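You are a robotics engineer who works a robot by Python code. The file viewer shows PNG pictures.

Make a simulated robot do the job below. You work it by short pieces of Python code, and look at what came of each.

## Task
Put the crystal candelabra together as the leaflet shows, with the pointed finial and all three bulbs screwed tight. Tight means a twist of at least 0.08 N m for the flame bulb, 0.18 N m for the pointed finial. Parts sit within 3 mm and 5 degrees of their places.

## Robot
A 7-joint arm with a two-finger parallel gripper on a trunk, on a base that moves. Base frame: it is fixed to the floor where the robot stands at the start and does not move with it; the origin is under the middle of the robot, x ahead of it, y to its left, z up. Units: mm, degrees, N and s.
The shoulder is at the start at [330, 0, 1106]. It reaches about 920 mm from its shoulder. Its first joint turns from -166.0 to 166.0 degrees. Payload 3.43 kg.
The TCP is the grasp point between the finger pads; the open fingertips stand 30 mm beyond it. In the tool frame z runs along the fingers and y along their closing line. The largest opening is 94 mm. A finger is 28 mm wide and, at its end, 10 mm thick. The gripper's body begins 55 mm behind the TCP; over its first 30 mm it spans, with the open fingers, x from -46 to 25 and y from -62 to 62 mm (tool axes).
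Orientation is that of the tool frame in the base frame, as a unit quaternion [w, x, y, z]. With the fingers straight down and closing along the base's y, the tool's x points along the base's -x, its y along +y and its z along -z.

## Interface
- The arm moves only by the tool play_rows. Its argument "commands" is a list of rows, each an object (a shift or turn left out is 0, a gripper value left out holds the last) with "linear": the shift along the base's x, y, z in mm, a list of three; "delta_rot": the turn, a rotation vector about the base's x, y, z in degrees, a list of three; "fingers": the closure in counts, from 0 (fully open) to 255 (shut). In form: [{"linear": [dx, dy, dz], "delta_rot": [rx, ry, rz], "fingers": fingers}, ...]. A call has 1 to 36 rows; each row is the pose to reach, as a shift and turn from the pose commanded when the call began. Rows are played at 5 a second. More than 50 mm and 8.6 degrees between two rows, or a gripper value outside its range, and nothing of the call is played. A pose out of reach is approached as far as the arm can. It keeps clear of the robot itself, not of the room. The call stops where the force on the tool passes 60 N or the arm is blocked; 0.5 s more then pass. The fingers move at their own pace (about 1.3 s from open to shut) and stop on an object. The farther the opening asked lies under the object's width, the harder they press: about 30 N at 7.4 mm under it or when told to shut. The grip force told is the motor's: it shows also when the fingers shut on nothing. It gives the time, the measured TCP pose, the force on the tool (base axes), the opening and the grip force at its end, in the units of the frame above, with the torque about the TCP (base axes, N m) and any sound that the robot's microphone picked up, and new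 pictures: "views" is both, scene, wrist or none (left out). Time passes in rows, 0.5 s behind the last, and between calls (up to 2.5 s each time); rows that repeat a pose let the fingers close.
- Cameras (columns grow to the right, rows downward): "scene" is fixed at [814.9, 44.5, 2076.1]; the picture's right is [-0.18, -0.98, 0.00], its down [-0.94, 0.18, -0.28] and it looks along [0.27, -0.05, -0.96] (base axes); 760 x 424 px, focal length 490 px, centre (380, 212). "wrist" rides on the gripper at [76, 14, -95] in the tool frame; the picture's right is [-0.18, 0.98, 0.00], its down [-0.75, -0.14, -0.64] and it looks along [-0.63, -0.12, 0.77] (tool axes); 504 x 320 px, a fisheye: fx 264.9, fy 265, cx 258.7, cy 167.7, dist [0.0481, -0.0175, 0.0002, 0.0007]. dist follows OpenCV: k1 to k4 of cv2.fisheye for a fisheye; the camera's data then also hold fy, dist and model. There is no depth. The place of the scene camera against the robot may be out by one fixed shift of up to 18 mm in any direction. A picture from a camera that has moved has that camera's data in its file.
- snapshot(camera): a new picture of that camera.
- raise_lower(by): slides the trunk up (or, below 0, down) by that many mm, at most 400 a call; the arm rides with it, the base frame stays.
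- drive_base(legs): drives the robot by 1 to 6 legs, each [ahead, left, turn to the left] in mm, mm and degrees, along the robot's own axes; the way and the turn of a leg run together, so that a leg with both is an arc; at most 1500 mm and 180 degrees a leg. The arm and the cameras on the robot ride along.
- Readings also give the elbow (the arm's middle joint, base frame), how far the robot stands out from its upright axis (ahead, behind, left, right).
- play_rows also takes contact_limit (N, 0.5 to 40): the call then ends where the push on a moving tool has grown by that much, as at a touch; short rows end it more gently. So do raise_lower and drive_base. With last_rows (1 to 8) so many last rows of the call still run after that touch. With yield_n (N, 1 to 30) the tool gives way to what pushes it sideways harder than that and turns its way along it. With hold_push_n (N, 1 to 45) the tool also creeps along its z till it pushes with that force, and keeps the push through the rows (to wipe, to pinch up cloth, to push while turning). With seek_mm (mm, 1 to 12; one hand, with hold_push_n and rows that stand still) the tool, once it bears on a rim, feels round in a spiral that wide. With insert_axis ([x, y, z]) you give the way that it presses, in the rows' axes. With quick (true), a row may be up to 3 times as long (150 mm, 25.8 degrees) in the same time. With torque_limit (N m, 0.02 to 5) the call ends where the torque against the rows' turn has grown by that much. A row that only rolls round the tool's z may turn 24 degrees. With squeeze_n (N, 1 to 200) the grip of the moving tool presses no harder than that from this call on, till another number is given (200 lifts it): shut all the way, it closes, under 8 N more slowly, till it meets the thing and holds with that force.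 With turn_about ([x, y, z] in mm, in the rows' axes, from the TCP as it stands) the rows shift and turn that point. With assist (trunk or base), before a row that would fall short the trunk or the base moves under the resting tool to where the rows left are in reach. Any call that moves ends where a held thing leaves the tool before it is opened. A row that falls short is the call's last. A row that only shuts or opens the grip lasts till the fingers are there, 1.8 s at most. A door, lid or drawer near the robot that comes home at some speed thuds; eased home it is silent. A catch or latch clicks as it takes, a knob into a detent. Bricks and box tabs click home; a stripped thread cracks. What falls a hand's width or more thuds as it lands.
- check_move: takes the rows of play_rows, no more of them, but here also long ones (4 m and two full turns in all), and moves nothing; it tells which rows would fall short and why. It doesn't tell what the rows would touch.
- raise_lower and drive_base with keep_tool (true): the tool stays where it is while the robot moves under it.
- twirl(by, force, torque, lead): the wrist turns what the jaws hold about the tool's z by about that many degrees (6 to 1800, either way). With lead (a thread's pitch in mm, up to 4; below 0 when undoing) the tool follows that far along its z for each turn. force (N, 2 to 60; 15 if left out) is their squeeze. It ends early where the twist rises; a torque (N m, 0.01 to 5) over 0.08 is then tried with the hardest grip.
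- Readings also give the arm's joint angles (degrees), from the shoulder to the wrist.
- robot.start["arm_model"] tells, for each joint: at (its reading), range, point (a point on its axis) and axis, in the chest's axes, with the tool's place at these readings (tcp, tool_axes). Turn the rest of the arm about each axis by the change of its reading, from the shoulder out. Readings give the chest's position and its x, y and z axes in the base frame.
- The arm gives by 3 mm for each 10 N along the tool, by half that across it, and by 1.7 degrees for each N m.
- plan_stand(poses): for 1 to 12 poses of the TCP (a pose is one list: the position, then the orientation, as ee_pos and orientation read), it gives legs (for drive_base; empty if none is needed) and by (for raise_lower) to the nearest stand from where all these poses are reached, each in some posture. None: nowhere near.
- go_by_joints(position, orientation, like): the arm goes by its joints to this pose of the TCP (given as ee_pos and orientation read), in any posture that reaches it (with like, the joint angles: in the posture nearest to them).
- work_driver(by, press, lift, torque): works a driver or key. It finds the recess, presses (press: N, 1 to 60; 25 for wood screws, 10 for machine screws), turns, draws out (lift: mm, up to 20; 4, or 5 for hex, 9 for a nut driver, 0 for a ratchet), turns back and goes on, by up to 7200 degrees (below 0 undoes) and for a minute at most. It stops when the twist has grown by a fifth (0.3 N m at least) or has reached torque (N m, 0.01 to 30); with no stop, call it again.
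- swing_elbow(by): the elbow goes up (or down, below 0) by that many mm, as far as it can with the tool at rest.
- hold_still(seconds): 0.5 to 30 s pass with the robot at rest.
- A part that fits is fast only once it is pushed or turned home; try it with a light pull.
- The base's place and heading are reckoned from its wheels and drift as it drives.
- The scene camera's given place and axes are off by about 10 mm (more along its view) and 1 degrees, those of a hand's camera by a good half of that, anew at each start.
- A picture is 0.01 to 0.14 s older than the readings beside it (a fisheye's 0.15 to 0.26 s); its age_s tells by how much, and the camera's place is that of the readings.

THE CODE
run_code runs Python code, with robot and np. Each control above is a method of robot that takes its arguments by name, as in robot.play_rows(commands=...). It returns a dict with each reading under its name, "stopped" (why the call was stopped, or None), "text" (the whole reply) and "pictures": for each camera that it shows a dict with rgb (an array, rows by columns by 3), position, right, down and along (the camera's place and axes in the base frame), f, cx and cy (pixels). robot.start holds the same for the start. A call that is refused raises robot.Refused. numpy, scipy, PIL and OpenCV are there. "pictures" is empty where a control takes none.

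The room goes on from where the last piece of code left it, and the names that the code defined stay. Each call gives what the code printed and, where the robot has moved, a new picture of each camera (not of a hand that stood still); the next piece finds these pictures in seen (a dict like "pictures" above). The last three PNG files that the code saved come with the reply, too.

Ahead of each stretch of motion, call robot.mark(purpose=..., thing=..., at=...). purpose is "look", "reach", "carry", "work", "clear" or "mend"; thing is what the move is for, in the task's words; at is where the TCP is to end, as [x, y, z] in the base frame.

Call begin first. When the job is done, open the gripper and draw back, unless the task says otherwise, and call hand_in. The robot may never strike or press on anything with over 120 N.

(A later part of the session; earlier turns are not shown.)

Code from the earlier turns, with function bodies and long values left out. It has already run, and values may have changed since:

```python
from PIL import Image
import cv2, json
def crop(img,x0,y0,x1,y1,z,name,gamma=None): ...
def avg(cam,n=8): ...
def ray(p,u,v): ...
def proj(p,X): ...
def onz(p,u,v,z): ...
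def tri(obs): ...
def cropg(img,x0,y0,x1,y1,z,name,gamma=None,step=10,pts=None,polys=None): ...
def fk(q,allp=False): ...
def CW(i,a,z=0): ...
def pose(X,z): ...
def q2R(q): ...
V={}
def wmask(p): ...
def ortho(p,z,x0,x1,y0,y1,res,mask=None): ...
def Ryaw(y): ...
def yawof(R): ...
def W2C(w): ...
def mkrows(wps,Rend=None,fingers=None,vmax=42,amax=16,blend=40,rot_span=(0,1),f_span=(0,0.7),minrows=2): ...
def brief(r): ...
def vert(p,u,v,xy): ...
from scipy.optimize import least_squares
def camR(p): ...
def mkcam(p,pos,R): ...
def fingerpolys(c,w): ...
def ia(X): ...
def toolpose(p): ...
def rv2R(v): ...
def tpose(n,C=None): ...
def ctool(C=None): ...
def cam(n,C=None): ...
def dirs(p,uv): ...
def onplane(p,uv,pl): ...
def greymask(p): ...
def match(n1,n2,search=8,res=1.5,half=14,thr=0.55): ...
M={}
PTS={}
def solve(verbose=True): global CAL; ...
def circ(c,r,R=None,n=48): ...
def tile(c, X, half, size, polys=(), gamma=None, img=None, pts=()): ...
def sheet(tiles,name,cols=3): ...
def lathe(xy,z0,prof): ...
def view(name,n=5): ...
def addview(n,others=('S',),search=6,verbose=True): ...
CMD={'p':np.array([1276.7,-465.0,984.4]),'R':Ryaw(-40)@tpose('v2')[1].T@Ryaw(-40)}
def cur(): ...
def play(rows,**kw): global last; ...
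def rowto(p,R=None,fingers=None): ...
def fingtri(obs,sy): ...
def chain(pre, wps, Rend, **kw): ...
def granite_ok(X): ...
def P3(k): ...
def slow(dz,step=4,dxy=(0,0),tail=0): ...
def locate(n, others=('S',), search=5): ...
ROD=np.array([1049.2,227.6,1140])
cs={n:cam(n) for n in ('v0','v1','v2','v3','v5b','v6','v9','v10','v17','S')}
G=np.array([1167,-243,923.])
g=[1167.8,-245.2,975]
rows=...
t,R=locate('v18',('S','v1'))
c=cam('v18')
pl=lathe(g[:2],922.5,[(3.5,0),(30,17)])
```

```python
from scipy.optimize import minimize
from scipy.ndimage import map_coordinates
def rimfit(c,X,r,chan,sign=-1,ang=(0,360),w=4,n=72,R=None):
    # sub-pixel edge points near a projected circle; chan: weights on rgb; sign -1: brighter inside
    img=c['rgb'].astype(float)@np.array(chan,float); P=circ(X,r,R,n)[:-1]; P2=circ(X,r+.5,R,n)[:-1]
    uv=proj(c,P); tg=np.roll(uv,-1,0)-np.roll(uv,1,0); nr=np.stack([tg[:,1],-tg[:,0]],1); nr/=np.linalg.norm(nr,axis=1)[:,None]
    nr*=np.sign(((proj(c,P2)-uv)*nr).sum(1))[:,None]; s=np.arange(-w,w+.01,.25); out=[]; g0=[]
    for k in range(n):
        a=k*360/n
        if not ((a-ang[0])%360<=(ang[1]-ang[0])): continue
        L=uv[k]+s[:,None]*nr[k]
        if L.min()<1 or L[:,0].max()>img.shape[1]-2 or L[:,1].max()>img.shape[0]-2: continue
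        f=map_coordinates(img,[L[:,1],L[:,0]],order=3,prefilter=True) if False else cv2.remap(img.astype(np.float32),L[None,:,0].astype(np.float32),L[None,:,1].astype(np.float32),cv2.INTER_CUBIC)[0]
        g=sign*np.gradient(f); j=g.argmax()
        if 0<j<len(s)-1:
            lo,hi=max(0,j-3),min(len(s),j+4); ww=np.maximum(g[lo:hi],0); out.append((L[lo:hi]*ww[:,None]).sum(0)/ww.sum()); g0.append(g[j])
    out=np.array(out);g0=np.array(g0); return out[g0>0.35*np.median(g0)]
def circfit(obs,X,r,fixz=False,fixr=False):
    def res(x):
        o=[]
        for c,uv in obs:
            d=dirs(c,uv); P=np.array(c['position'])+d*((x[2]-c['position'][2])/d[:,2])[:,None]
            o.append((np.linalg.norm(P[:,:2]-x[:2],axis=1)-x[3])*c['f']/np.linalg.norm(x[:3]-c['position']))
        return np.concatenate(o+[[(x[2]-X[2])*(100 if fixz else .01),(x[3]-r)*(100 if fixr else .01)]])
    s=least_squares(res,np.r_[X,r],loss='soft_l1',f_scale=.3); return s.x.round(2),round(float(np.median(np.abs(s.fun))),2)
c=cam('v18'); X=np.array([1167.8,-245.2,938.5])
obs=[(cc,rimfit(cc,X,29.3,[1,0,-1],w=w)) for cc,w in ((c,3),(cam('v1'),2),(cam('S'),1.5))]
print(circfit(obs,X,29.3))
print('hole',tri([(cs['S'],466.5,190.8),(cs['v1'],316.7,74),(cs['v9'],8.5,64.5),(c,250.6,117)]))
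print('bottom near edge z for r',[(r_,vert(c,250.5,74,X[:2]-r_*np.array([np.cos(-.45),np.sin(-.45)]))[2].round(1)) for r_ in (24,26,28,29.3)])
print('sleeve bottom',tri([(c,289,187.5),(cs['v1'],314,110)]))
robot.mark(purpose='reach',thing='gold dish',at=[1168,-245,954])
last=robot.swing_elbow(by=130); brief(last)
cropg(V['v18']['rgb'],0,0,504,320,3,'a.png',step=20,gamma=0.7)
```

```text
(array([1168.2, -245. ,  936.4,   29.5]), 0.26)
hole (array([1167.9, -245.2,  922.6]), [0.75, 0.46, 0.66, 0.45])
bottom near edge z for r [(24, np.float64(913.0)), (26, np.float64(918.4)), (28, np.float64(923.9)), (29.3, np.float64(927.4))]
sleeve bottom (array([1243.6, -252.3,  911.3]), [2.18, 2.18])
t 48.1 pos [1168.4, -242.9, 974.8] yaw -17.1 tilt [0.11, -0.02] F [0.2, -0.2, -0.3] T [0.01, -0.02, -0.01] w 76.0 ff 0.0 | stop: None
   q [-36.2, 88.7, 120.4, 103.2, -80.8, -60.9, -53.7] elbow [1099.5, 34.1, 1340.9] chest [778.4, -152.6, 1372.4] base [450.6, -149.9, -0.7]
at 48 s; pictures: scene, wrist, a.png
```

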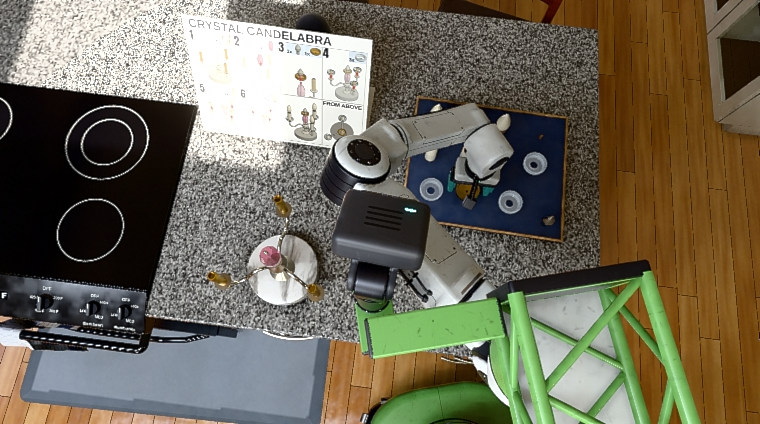

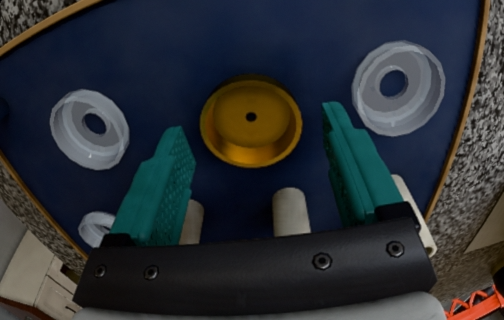

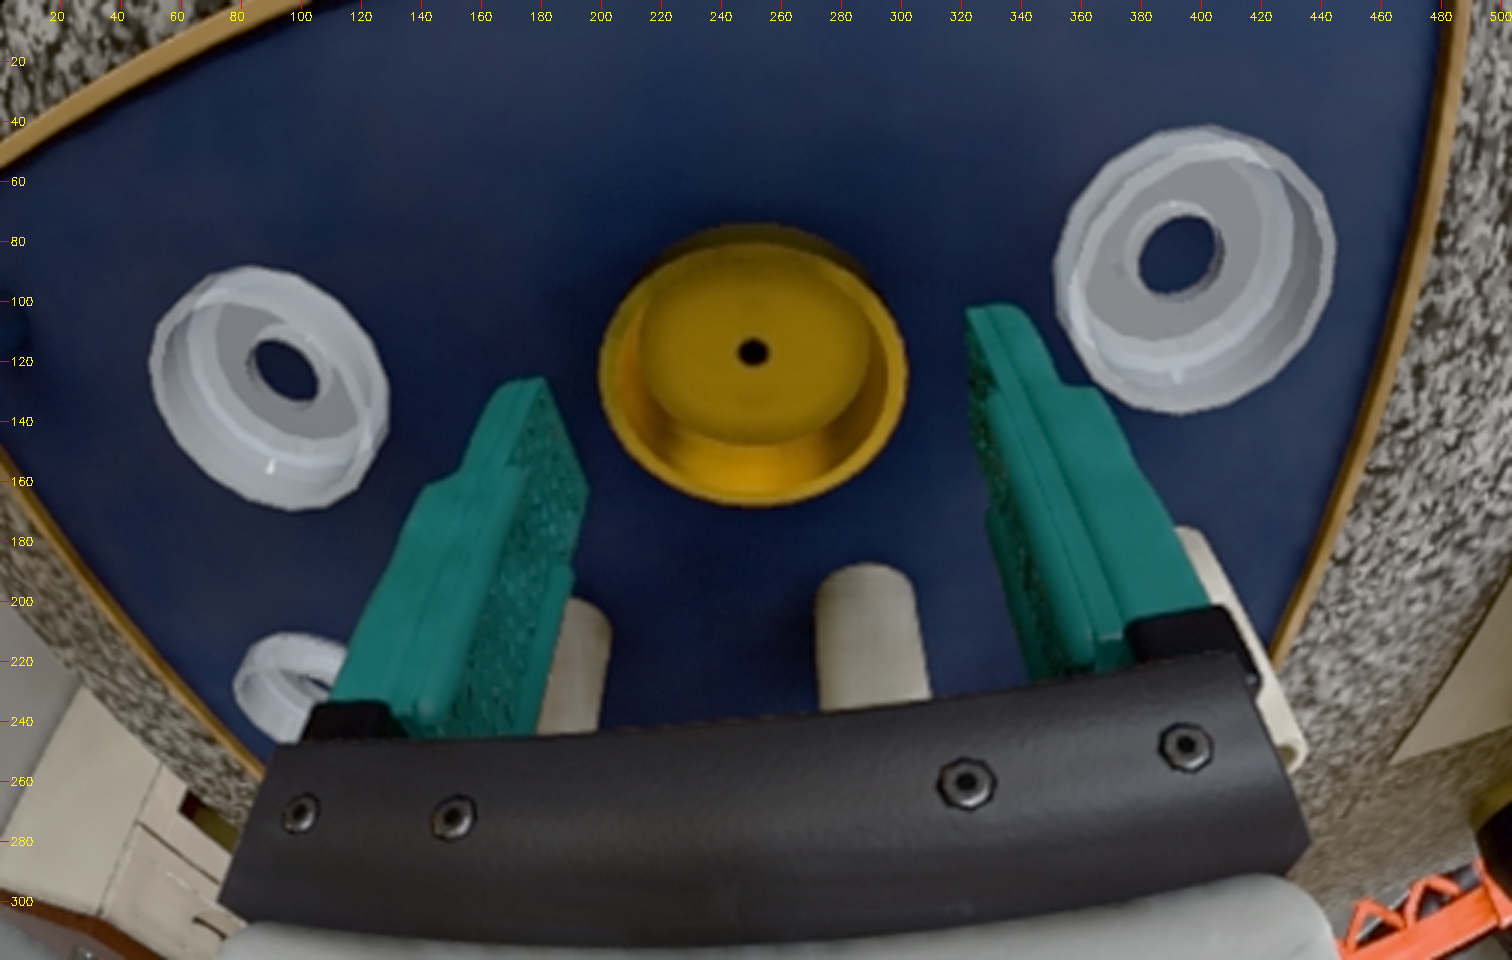

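```python
CMD['p']=np.array([1168.4,-243.2,974.2]); CMD['R']=Ryaw(-17)
g=[1168.1,-245.1,953]
robot.mark(purpose='reach',thing='gold dish',at=g)
play(mkrows([[g[0],g[1],968],g],Ryaw(-17),amax=4,blend=3)+[rowto(g,Ryaw(-17),255)])
view('v19'); t,R=locate('v19',('S','v1','v18'))
c=cam('v19'); X=np.array([1168.2,-245,936.4]); pl=lathe(X[:2],922.5,[(3.5,0),(29.5,14)])
sheet([tile(c,[g[0],g[1],932],50,700,pl,gamma=.7),tile(c,[g[0],g[1],932],50,700,[],gamma=.7)],'a.png',2)
```

```text
t 50.6 pos [1167.7, -246.2, 952.6] yaw -17.1 tilt [0.0, 0.0] F [-0.1, 0.6, 0.9] T [0.04, -0.01, -0.04] w 56.1 ff 29.6 | stop: None
   q [-35.1, 86.8, 122.0, 101.4, -79.3, -59.6, -54.0] elbow [1100.1, 26.5, 1334.1] chest [778.3, -152.7, 1371.6] base [450.6, -149.9, -0.8]
    joints allow a turn about the tool's z of : [220.0, -150.0]
   cmd [1168.1 -245.1  953. ] meas-cmd [-0.4 -1.1 -0.4]
v19 pose [1167.4 -246.3  952.5] yaw -17.20 tilt [-0.03, -0.05] cam-ee [-0.7 -0.2 -0.2]
v19 S 3 shift [-0.3  0.7] sd [0.4 0.8] cc 0.88
v19 v1 none
v19 v18 3 shift [-0.3  0.6] sd [0.4 1. ] cc 0.92
v19 located [1166.9 -245.8  952.2] tilt [-0.01, 0.05] corr [-0.47, 0.53, -0.27, 0.1, -0.02, -0.03]
at 51 s; pictures: scene, wrist, a.png
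```

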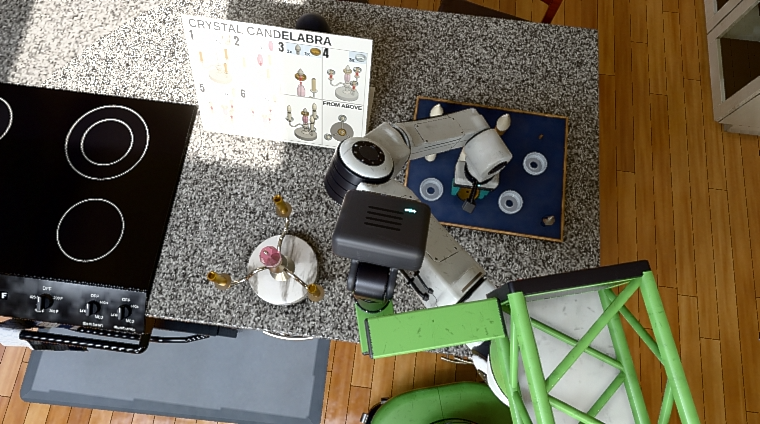

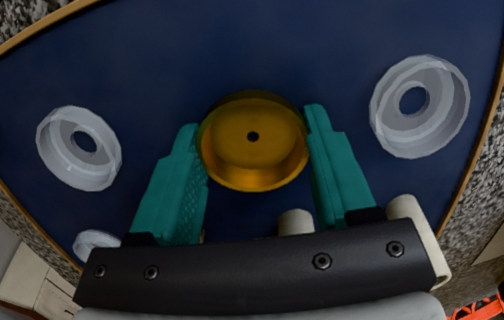

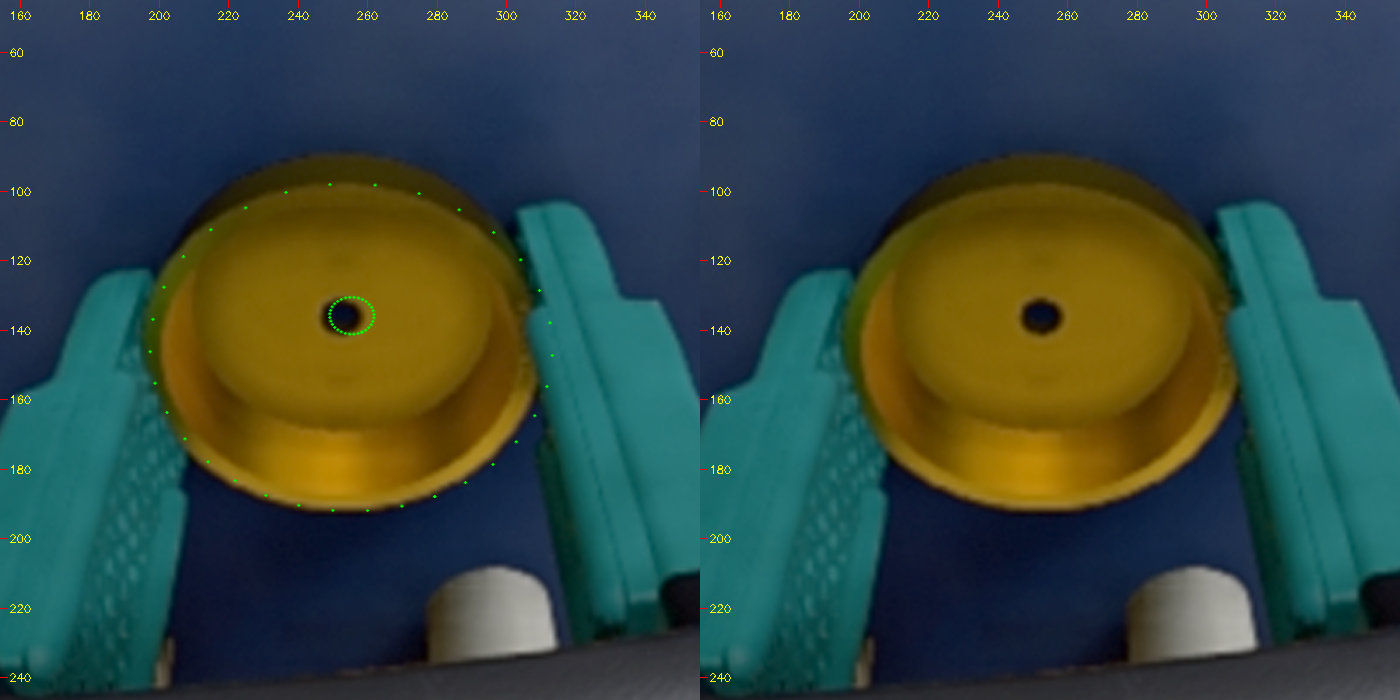

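```python
tgt=[1049,227.7,1248]; p0=cur()[0]
rows=chain([{'linear':[0,0,z]} for z in (2,6)],[[p0[0],p0[1],1130],[1075,110,1250],tgt],Ryaw(70),blend=[(90,120),80],rot_span=(0.15,0.97),vmax=46,amax=12)
ck=robot.check_move(commands=rows)['text']; print(len(rows),ck)
if ck.startswith('every'):
    robot.mark(purpose='carry',thing='gold dish',at=tgt)
    play(rows)
    p=view('v20'); t,R=locate('v20',('S','v9'),search=8); cropg(p['rgb'],0,0,504,320,3,'a.png',step=20,gamma=0.8)
    cropg(p['rgb'],190,30,320,200,7,'b.png')
```

```text
20 every row is in reach
t 55.9 pos [1047.0, 225.9, 1250.6] yaw 69.9 tilt [-0.13, 0.19] F [-1.4, -0.3, -0.6] T [-0.03, 0.01, 0.01] w 56.1 ff 29.7 | stop: None
   q [-103.9, 85.9, 73.5, 97.2, -87.7, -107.0, -63.3] elbow [730.5, 216.6, 1360.5] chest [779.2, -151.8, 1376.9] base [450.6, -149.9, -0.8]
    joints allow a turn about the tool's z of : [230.0, -110.0]
   cmd [1049.   227.7 1248. ] meas-cmd [-2.  -1.8  2.6]
v20 pose [1047.3  226.2 1250.1] yaw 69.95 tilt [-0.08, 0.1] cam-ee [ 0.6  0.6 -0.9]
v20 S 53 shift [-0.4 -0.7] sd [0.4 0.1] cc 0.90
v20 v9 25 shift [-0.3 -0.7] sd [0.3 0.1] cc 0.92
v20 located [1047.9  225.7 1249.8] tilt [-0.18, 0.09] corr [0.57, -0.55, -0.33, -0.01, 0.1, -0.02]
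at 56 s; pictures: scene, wrist, a.png, b.png
```

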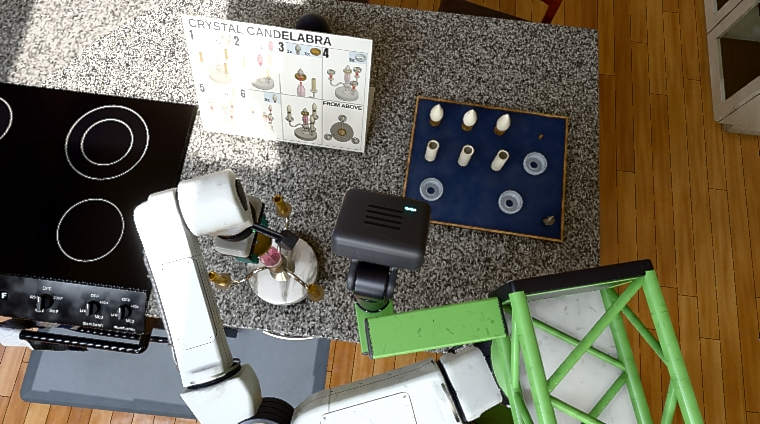

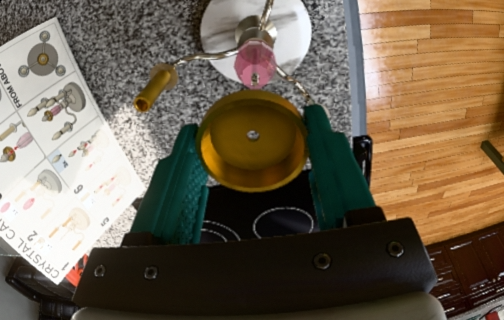

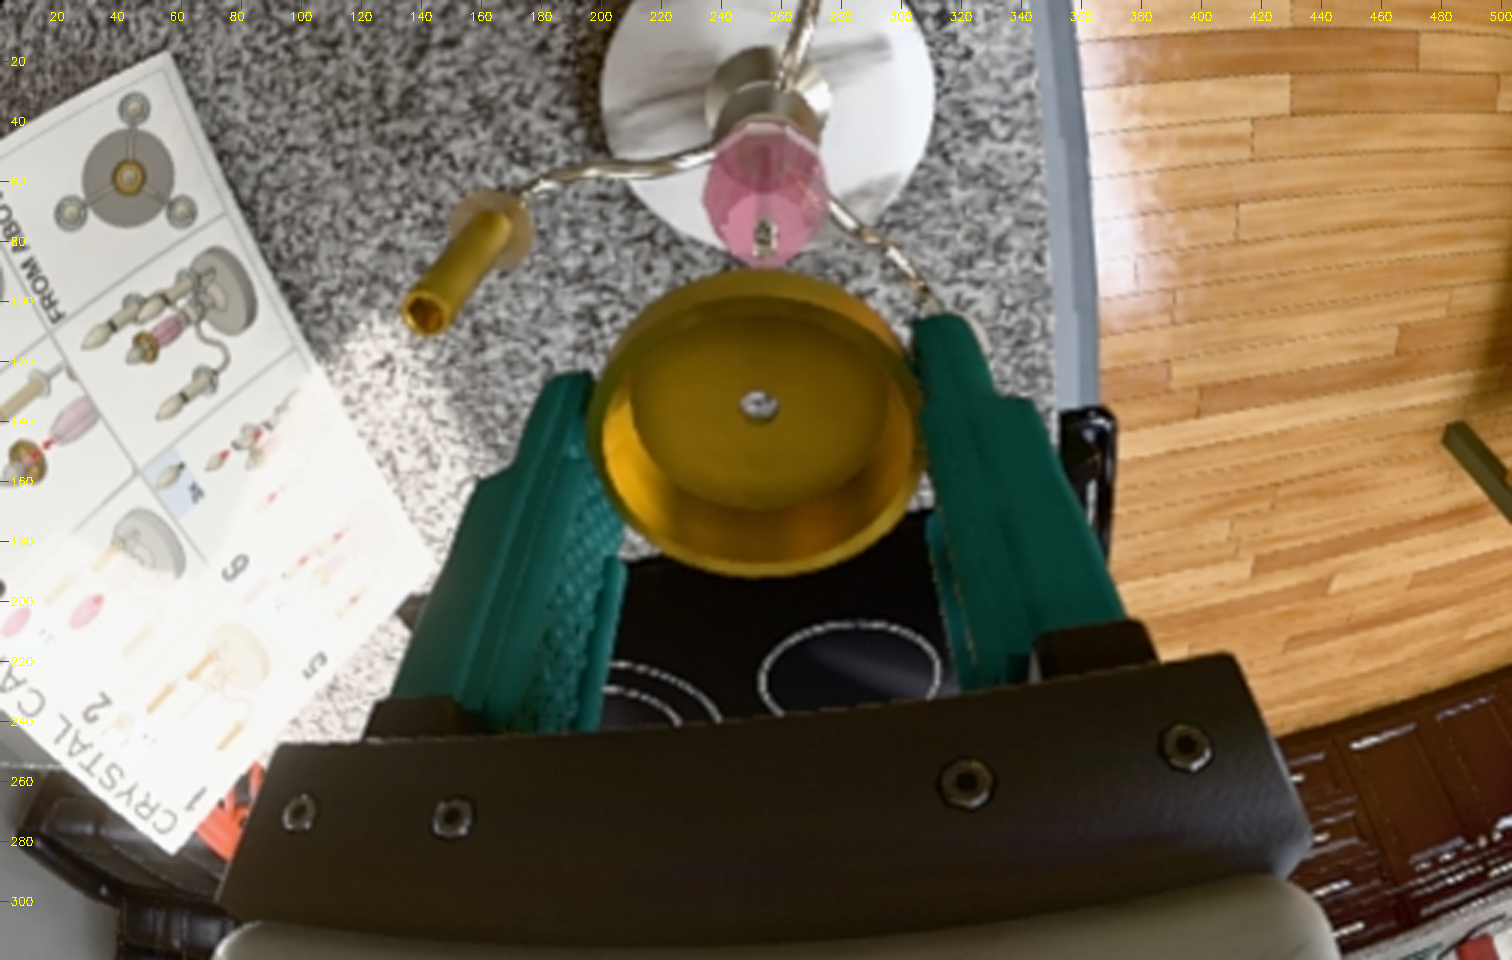

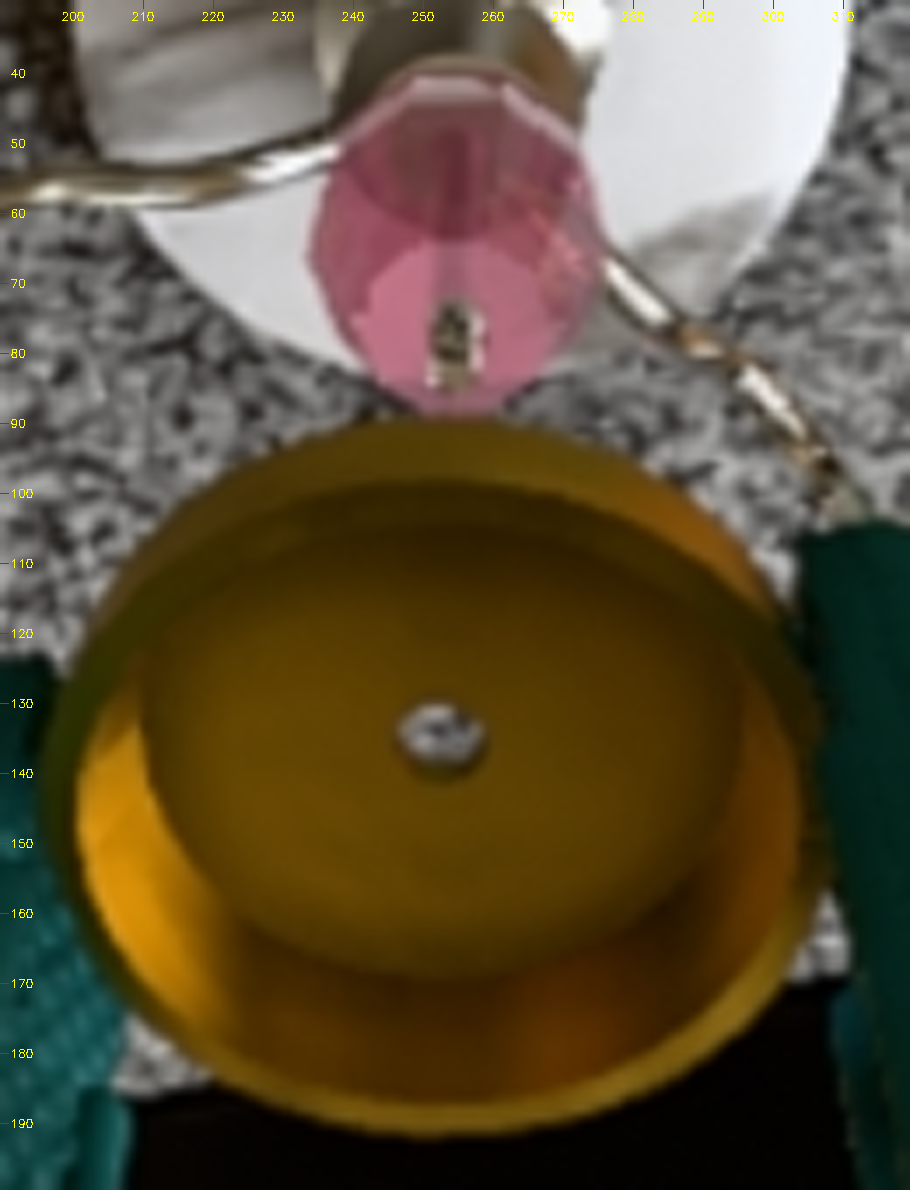

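```python
PTS['rod']=[('S',264.4,250.6),('v0',475.3,256.3),('v9',257.5,91.5),('v14',253.5,107.8),('v20',254.5,82.2)]
PTS['seat']=[('S',274.2,260.2),('v9',258.3,53),('v14',255,58),('v15',254.5,62.2)]
PTS['pF']=[('S',276.8,198.3),('v20',141.5,104)]
PTS['pL']=[('S',211,275.3),('v9',389.8,91),('v10',408,112.4),('v17',482,215)]
PTS['gold']=[('S',466.5,190.8),('v1',316.7,74),('v9',8.5,64.5),('v18',250.6,117)]
PTS.pop('pinkbot')
for k in list(M):
    if k[0] in('v5b','v6','v7','v11','v12','v13','v16','v19'): M.pop(k)
import time; t0=time.time(); solve(); print(time.time()-t0)
for k in PTS: print(k,P3(k))
c=cam('v20'); cS=cam('S')
LB=tri([(cS,363.5,151.8),(c,55.5,17),(cam('v9'),111,143.5)])[0]; LL=tri([(cS,202.5,130),(c,140,197)])[0]; LT=tri([(cS,181,14.5),(c,58,284)])[0]
us,vs=np.meshgrid(np.linspace(0,1,1400),np.linspace(1,0,950)); Pw=LL+us.reshape(-1,1)*(LB-LL)+vs.reshape(-1,1)*(LT-LL)
uv=proj(c,Pw).astype(np.float32); a=cv2.remap(c['rgb'],uv[:,0].reshape(us.shape),uv[:,1].reshape(us.shape),cv2.INTER_CUBIC); Image.fromarray((255*(a/255.)**2.5).astype(np.uint8)).save('a.png')
sheet([tile(c,P3('pF')[0]-[0,0,30],40,600,[circ(P3('pF')[0],8.5)]),tile(cam('v17'),P3('pL')[0]-[0,0,30],50,600,[circ(P3('pL')[0],8.5),circ(P3('pLseat')[0],17)])],'b.png',2)
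```

```text
he [1.51, 2.1, 2.77, -0.05, -0.33, -0.58] +- [0.44, 0.26, 0.95, 0.03, 0.04, 0.06]
sc [0.77, 8.55, 4.16, -0.87, -0.33, 0.51] +- [1.07, 1.06, 1.16, 0.05, 0.05, 0.05]
pl [912.02, 0.05, 0.05] +- [1.1, 0.03, 0.03]
fg [-0.14, -0.08] +- [0.28, 0.69]
v0 [-1.98, 3.2, 0.16, -0.02, -0.04, -0.3]
v1 [0.0, 0.48, 0.54, 0.02, -0.07, -0.01]
v10 [-0.87, -0.6, -0.59, 0.06, 0.04, -0.08]
v14 [0.22, 0.38, -0.64, 0.09, -0.03, -0.02]
v15 [0.87, -0.5, 0.61, -0.06, -0.01, -0.07]
v17 [0.15, -0.33, -0.18, 0.08, -0.08, -0.09]
v18 [-0.65, 0.75, -0.27, -0.02, 0.0, 0.11]
v2 [0.35, 0.38, 0.17, 0.02, 0.03, 0.01]
v20 [0.17, -0.34, -0.03, -0.03, 0.1, 0.01]
v3 [0.09, -0.89, 0.13, -0.05, 0.1, 0.06]
v9 [-0.32, 0.63, 0.17, -0.13, 0.04, 0.08]
{'he': 0.55, 'sc': 0.5, 'pl': 1.08, 'fg': 0.16, 'v1-S': 0.25, 'v2-S': 0.12, 'v2-v1': 0.24, 'v0-S': 0.41, 'v3-S': 0.19, 'v3-v2': 0.14, 'v3-v1': 0.21, 'v9-S': 0.34, 'v9-v0': 0.59, 'v9-v1': 0.27, 'v10-S': 0.32, 'v10-v9': 0.35, 'v14-S': 0.3, 'v14-v9': 0.32, 'v15-S': 0.29, 'v15-v9': 0.45, 'v17-S': 0.3, 'v17-v9': 0.3, 'v18-S': 0.54, 'v18-v1': 0.3, 'v20-S': 0.28, 'v20-v9': 0.26, 'fing': 0.37, 'ptpinktop': 1.4, 'ptrod': 0.86, 'ptseat': 0.5, 'ptpL': 0.63, 'ptpLseat': 0.46, 'ptpN': 0.51, 'ptpF': 0.05, 'ptgold': 0.47}
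9.150191307067871
pinktop (array([1278.2, -464.7, 1007.6]), [0.83, 0.22, 0.65])
rod (array([1049.2,  228. , 1137.8]), [0.4, 0.57, 0.78, 0.08, 0.62])
seat (array([1050.7,  228.7, 1030.7]), [0.72, 0.14, 0.35, 0.48])
pL (array([1023.4,  340.2, 1116.8]), [0.07, 0.54, 0.22, 0.32])
pLseat (array([1024. ,  342.1, 1036.8]), [0.46, 0.46])
pN (array([ 965.1,  149.5, 1113.8]), [0.69, 0.69])
pF (array([1161.1,  195. , 1113.1]), [0.05, 0.05])
gold (array([1167.6, -244.9,  923.2]), [0.76, 0.46, 0.59, 0.26])
at 56 s; pictures: a.png, b.png
```

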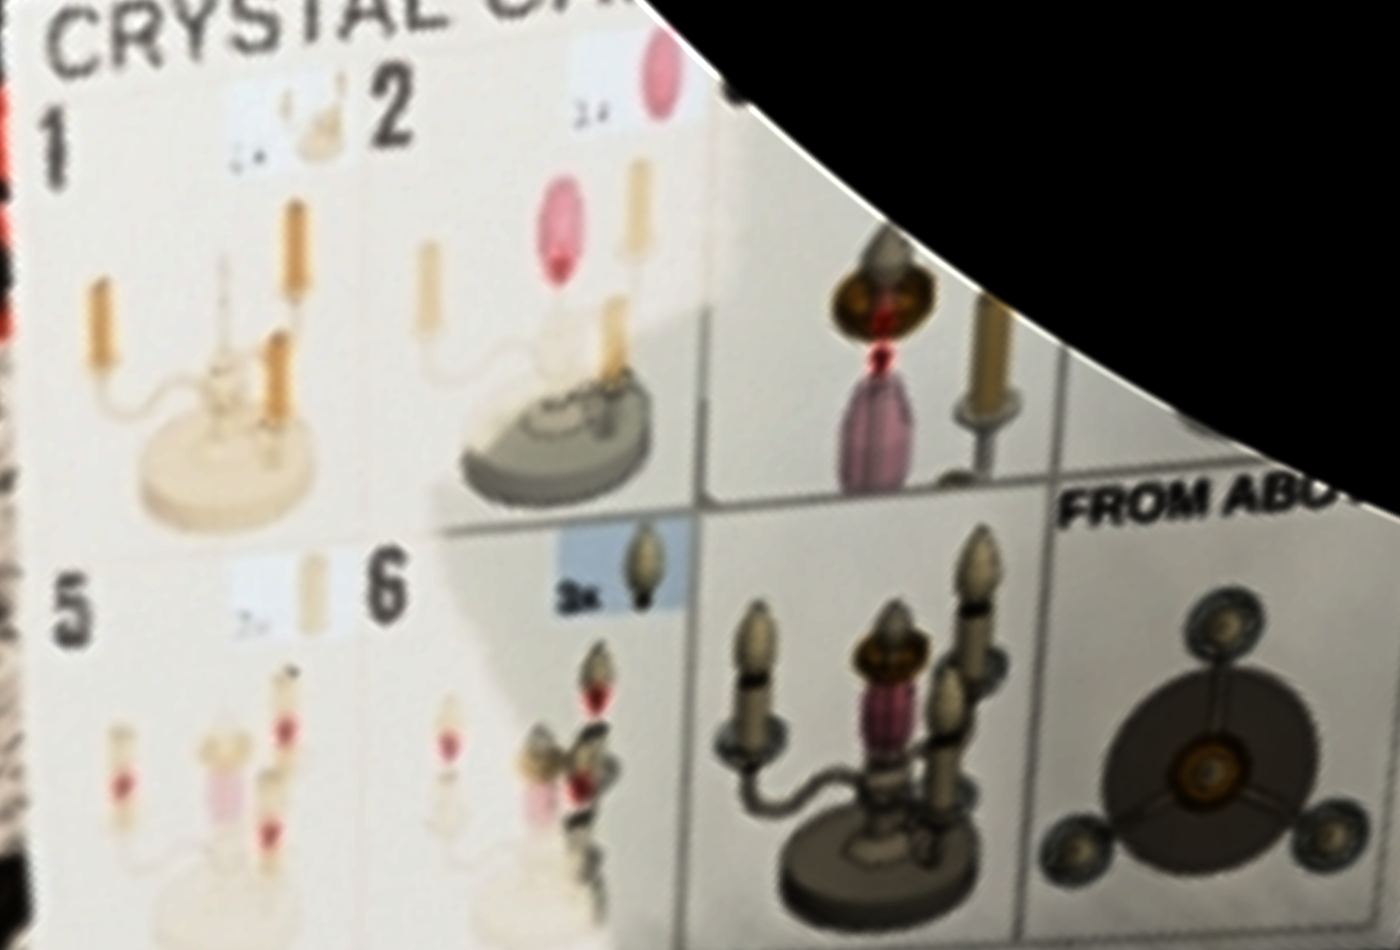

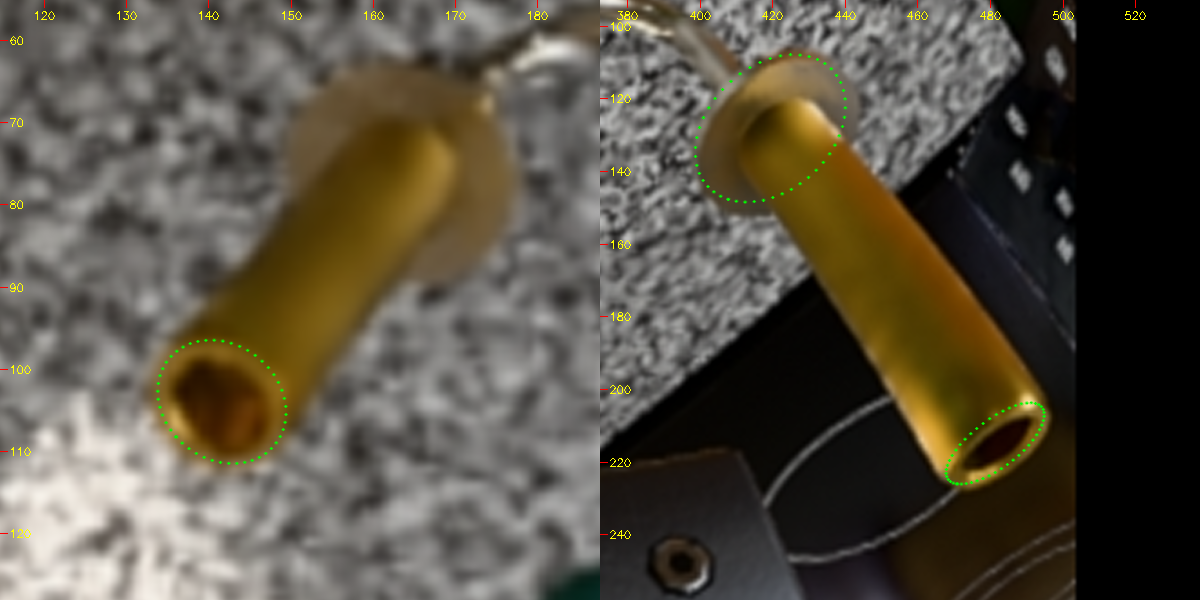

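```python
ROD=P3('rod')[0]; ct=ctool(); H=onz(ct,252.6,136,29.3); print('hole in tool',H)
t,R=tpose('v20'); CMD['p']=t.copy()
goal=ROD-Ryaw(70)@H; goal[2]=1173; print(goal)
play(mkrows([[goal[0],goal[1],1205],goal],Ryaw(70),amax=7,blend=15))
def chk(name,X,H,others=('S','v9')):
    view(name); t,R=locate(name,others,search=7); e=R.T@(np.array(X)-t); print('target in tool',e,'err',e[:2]-H[:2],'world corr',(R@np.r_[e[:2]-H[:2],0])[:2]); return (R@np.r_[e[:2]-H[:2],0])[:2]
d=chk('v21',ROD,H,('S','v20'))
cropg(V['v21']['rgb'],228,110,278,160,12,'a.png',step=5,gamma=.7,pts=proj(cam('v21'),ROD))
```

```text
hole in tool [-0.5 -0.4 29.3]
[1048.6  227.7 1173. ]
t 57.5 pos [1049.8, 227.8, 1171.1] yaw 69.9 tilt [-0.13, 0.19] F [-0.1, -0.1, -1.1] T [-0.01, 0.0, 0.0] w 56.1 ff 29.8 | stop: None
   q [-105.6, 85.3, 85.4, 98.0, -85.8, -95.2, -62.9] elbow [723.0, 211.8, 1349.2] chest [779.2, -151.9, 1376.9] base [450.6, -149.9, -0.8]
    joints allow a turn about the tool's z of : [230.0, -110.0]
   cmd [1048.6  227.7 1173. ] meas-cmd [ 1.2  0.1 -1.9]
v21 pose [1050.3  228.2 1170.7] yaw 69.98 tilt [-0.14, 0.11] cam-ee [ 1.   0.8 -0.9]
v21 S 44 shift [ 0.1 -0.9] sd [0.5 0.6] cc 0.92
v21 v20 43 shift [ 0.2 -0.9] sd [0.6 0.6] cc 0.92
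v21 located [1049.4  227.6 1172.6] tilt [-0.14, 0.1] corr [-0.91, -0.6, 1.93, -0.01, 0.0, -0.07]
target in tool [-0.3  0.3 34.8] err [0.2 0.7] world corr [-0.7  0.1]
at 58 s; pictures: scene, wrist, a.png
```

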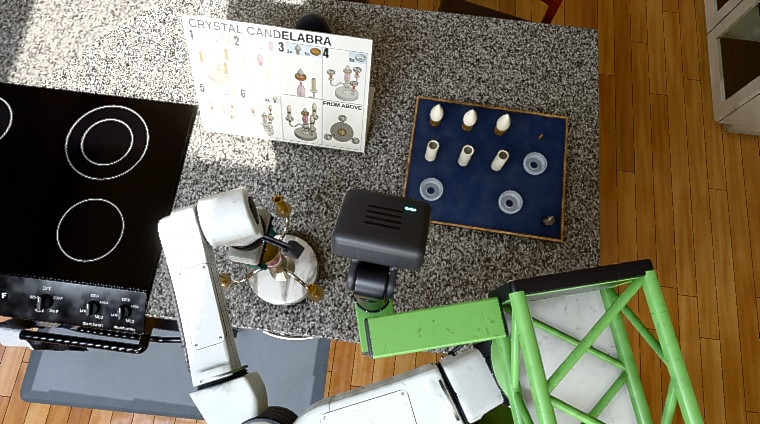

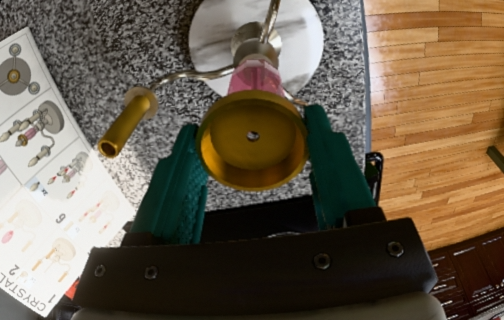

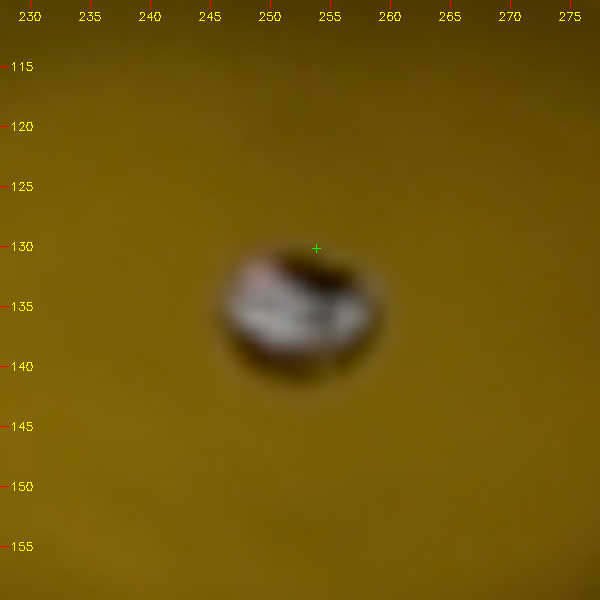

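```python
robot.mark(purpose='carry',thing='gold dish',at=[1048.5,227.7,1154])
play(slow(-24,2,(-0.7,0.1)),contact_limit=5)
d=chk('v22',ROD,H,('S','v20'))
cropg(V['v22']['rgb'],190,70,320,200,7,'a.png',step=10,gamma=.7,pts=proj(cam('v22'),ROD))
```

```text
t 59.3 pos [1047.4, 228.1, 1162.5] yaw 69.9 tilt [-0.1, 0.35] F [-0.2, 3.1, -2.3] T [0.08, -0.02, -0.01] w 56.0 ff 29.4 | stop: stopped in row 6: the force on the tool changed by as much as was asked; the commanded pose now lies on the row's line, as far along as the tool got
   q [-106.0, 84.5, 86.0, 98.3, -84.8, -94.8, -62.8] elbow [720.0, 215.7, 1343.6] chest [779.2, -151.7, 1376.9] base [450.7, -149.9, -0.8]
    joints allow a turn about the tool's z of : [230.0, -110.0]
    stopped in row 6 : the force on the tool changed by as much as was asked; the commanded pose now lies on the row's line, as far along as the tool got
   (command re-synced)
v22 pose [1048.2  228.  1162.2] yaw 69.96 tilt [-0.04, 0.27] cam-ee [ 1.7 -0.3 -0.5]
v22 S 48 shift [-0.3 -0.9] sd [0.2 0.1] cc 0.89
v22 v20 45 shift [-0.3 -0.9] sd [0.2 0.2] cc 0.90
v22 located [1048.4  227.5 1162.4] tilt [-0.12, 0.21] corr [0.12, -0.5, 0.2, -0.06, 0.07, -0.03]
target in tool [-0.7 -0.6 24.6] err [-0.2 -0.2] world corr [0.3 0.1]
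at 59 s; pictures: scene, wrist, a.png
```

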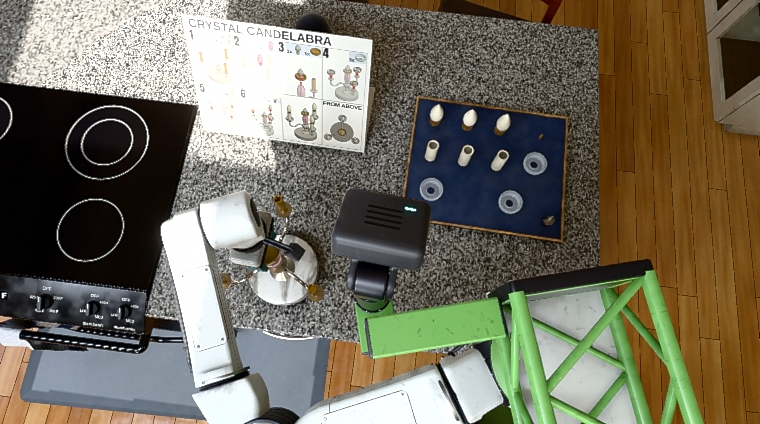

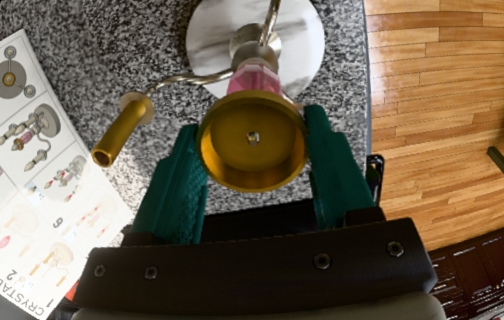

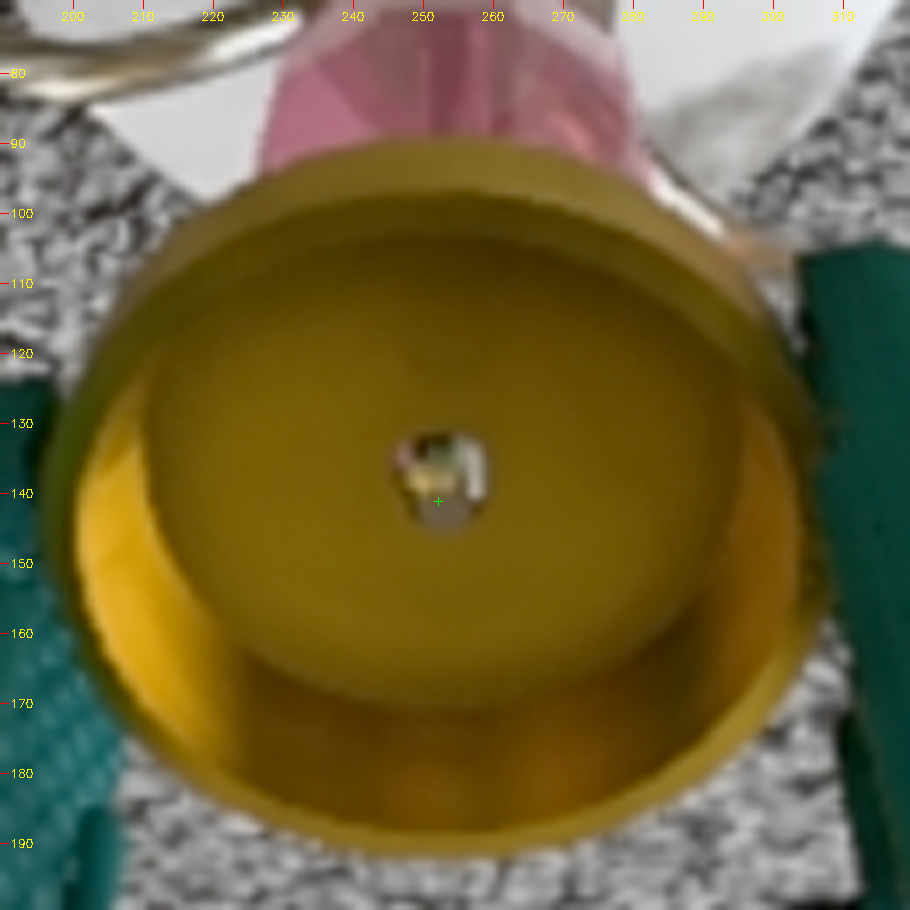

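```python
play(slow(-16,2,(0.1,0.9)),contact_limit=5)
d=chk('v23',ROD,H,('S','v20'))
cropg(V['v23']['rgb'],190,70,320,200,7,'a.png',step=10,gamma=.7,pts=proj(cam('v23'),ROD))
cs={n:cam(n) for n in ('v0','v1','v18','S')}
F0=np.array([1052,-412,945.])
sheet([tile(cs[n],F0,40,500,[],gamma=.6) for n in ('v0','v1','S')],'b.png')
```

```text
t 61.1 pos [1048.4, 228.6, 1155.1] yaw 69.9 tilt [-0.13, 0.19] F [-0.1, -0.1, -0.8] T [0.02, 0.0, 0.03] w 56.2 ff 28.9 | stop: stopped in row 7: the force on the tool changed by as much as was asked; the commanded pose now lies on the row's line, as far along as the tool got
   q [-106.0, 83.7, 86.3, 98.0, -84.1, -94.6, -62.5] elbow [719.2, 212.4, 1340.6] chest [779.2, -151.9, 1376.8] base [450.6, -149.9, -0.8]
    joints allow a turn about the tool's z of : [230.0, -110.0]
    stopped in row 7 : the force on the tool changed by as much as was asked; the commanded pose now lies on the row's line, as far along as the tool got
   (command re-synced)
v23 pose [1048.4  228.8 1154.8] yaw 69.86 tilt [0.01, 0.08] cam-ee [ 0.1  0.4 -0.5]
v23 S 48 shift [-1.  -0.3] sd [0.3 0.1] cc 0.91
v23 v20 45 shift [-1.  -0.3] sd [0.2 0.1] cc 0.91
v23 located [1048.1  228.3 1155.1] tilt [-0.11, 0.08] corr [-0.33, -0.52, 0.21, 0.0, 0.12, 0.05]
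target in tool [-0.1 -1.1 17.3] err [ 0.4 -0.7] world corr [ 0.5 -0.6]
at 61 s; pictures: scene, wrist, a.png, b.png
```

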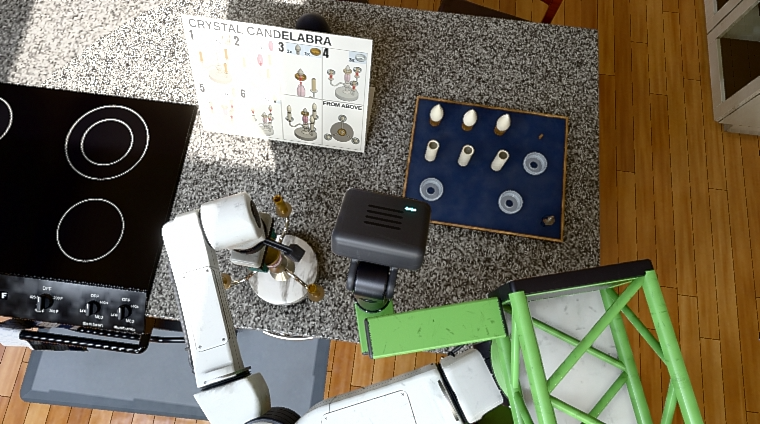

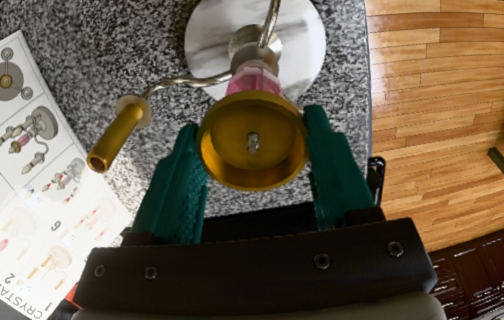

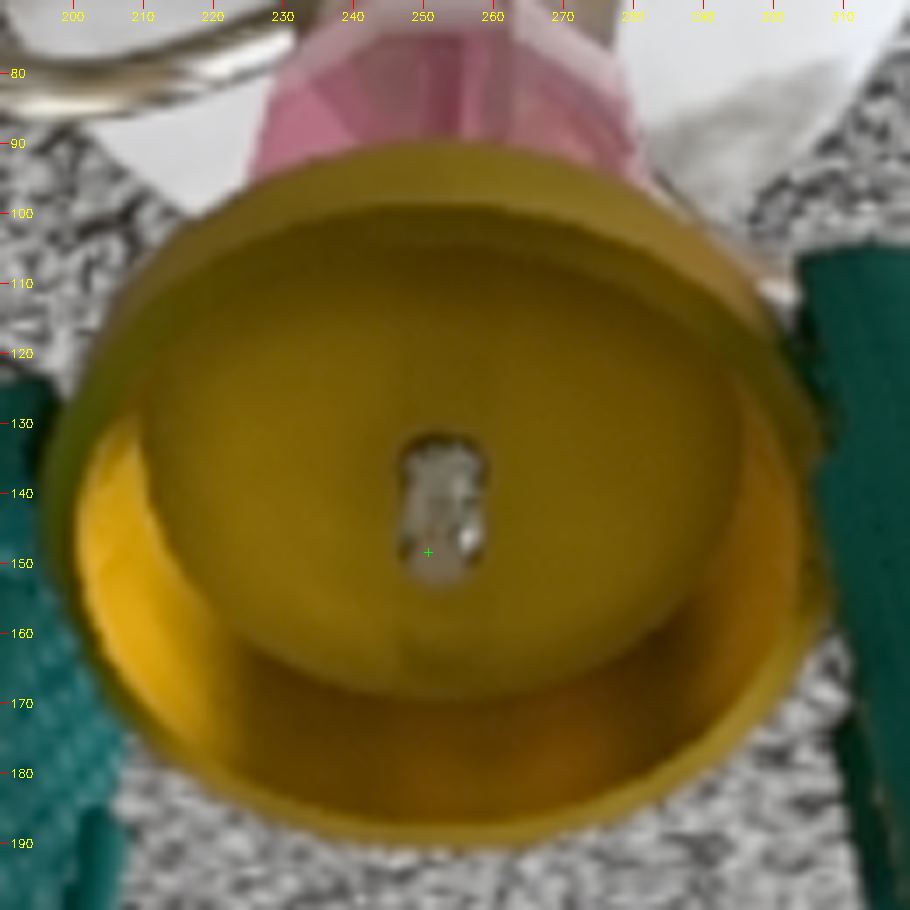

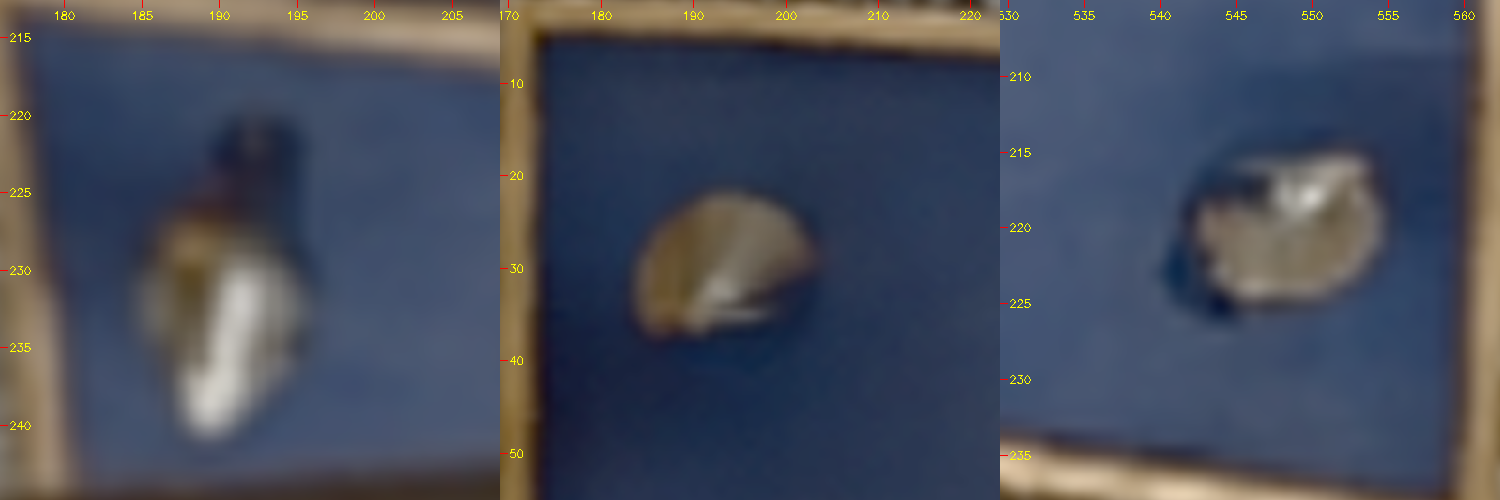

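```python
PTS['rod']+=[('v22',253.3,142.7),('v23',252.2,150)]; print(P3('rod'))
print('tip',tri([(cs['S'],552,216),(cs['v0'],189.4,240.3),(cs['v1'],190,36)]),'belly',tri([(cs['S'],548.6,220),(cs['v0'],190.3,231.5),(cs['v1'],193.3,30.7)]),'foot',tri([(cs['S'],543.5,223),(cs['v0'],192.5,222.5)]))
CMD['p']=np.array([1048.3,228.4,1155]); CMD['R']=Ryaw(70)
robot.mark(purpose='clear',thing='gold dish',at=[1048,228,1200])
play([{'fingers':W2C(72)}])
g=[1050,-410,1020]
robot.mark(purpose='reach',thing='pointed finial',at=g)
rows=mkrows([[1048.3,228.4,1215],[1170,-110,1200],[g[0],g[1],1110],g],Ryaw(-25),W2C(56),blend=[(30,80),150,(130,70)],rot_span=(0.08,0.92),f_span=(0.3,1),vmax=46,amax=12); print(len(rows))
play(rows)
view('v24'); t,R=locate('v24',('S','v0'))
c=cam('v24'); sheet([tile(c,[g[0],g[1],950],40,800,[],gamma=.6)],'a.png',1)
```

```text
(array([1048.9,  228.1, 1138.3]), [0.63, 0.72, 0.86, 0.14, 0.56, 0.62, 0.68])
tip (array([1055.9, -415.3,  978. ]), [0.99, 0.53, 0.48]) belly (array([1053.2, -415.7,  952.6]), [0.64, 0.08, 0.7]) foot (array([1053.8, -414.6,  923. ]), [0.51, 0.51])
t 61.9 pos [1047.5, 228.1, 1156.0] yaw 69.9 tilt [-0.13, 0.19] F [0.9, 0.9, 1.0] T [-0.01, 0.01, 0.01] w 72.1 ff 0.1 | stop: None
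   q [-106.1, 83.7, 86.3, 98.1, -84.2, -94.7, -62.4] elbow [719.2, 212.4, 1340.6] chest [779.2, -151.9, 1376.9] base [450.6, -149.9, -0.8]
    mean force : [0.48, -0.07, -0.72]
    joints allow a turn about the tool's z of : [230.0, -110.0]
   cmd [1048.3  228.4 1155. ] meas-cmd [-0.8 -0.3  1. ]
21
t 66.6 pos [1050.6, -408.4, 1021.2] yaw -25.1 tilt [-0.25, -0.06] F [0.1, 0.4, 0.1] T [0.0, 0.01, 0.02] w 56.2 ff 0.1 | stop: None
   q [-17.8, 71.6, 100.5, 112.2, -69.2, -87.6, -72.5] elbow [1124.3, -85.2, 1252.5] chest [779.3, -152.2, 1376.9] base [450.6, -149.9, -0.8]
    joints allow a turn about the tool's z of : [250.0, -110.0]
   cmd [1050. -410. 1020.] meas-cmd [0.6 1.6 1.2]
v24 pose [1050.8 -408.4 1020.9] yaw -25.04 tilt [-0.2, 0.02] cam-ee [ 0.4 -0.  -0.5]
v24 S 9 shift [-0.3 -0.8] sd [0.2 0.2] cc 0.75
v24 v0 none
v24 located [1050.7 -408.9 1021.1] tilt [-0.2, -0.0] corr [-0.11, -0.52, 0.16, -0.02, -0.0, -0.03]
at 67 s; pictures: scene, wrist, a.png
```

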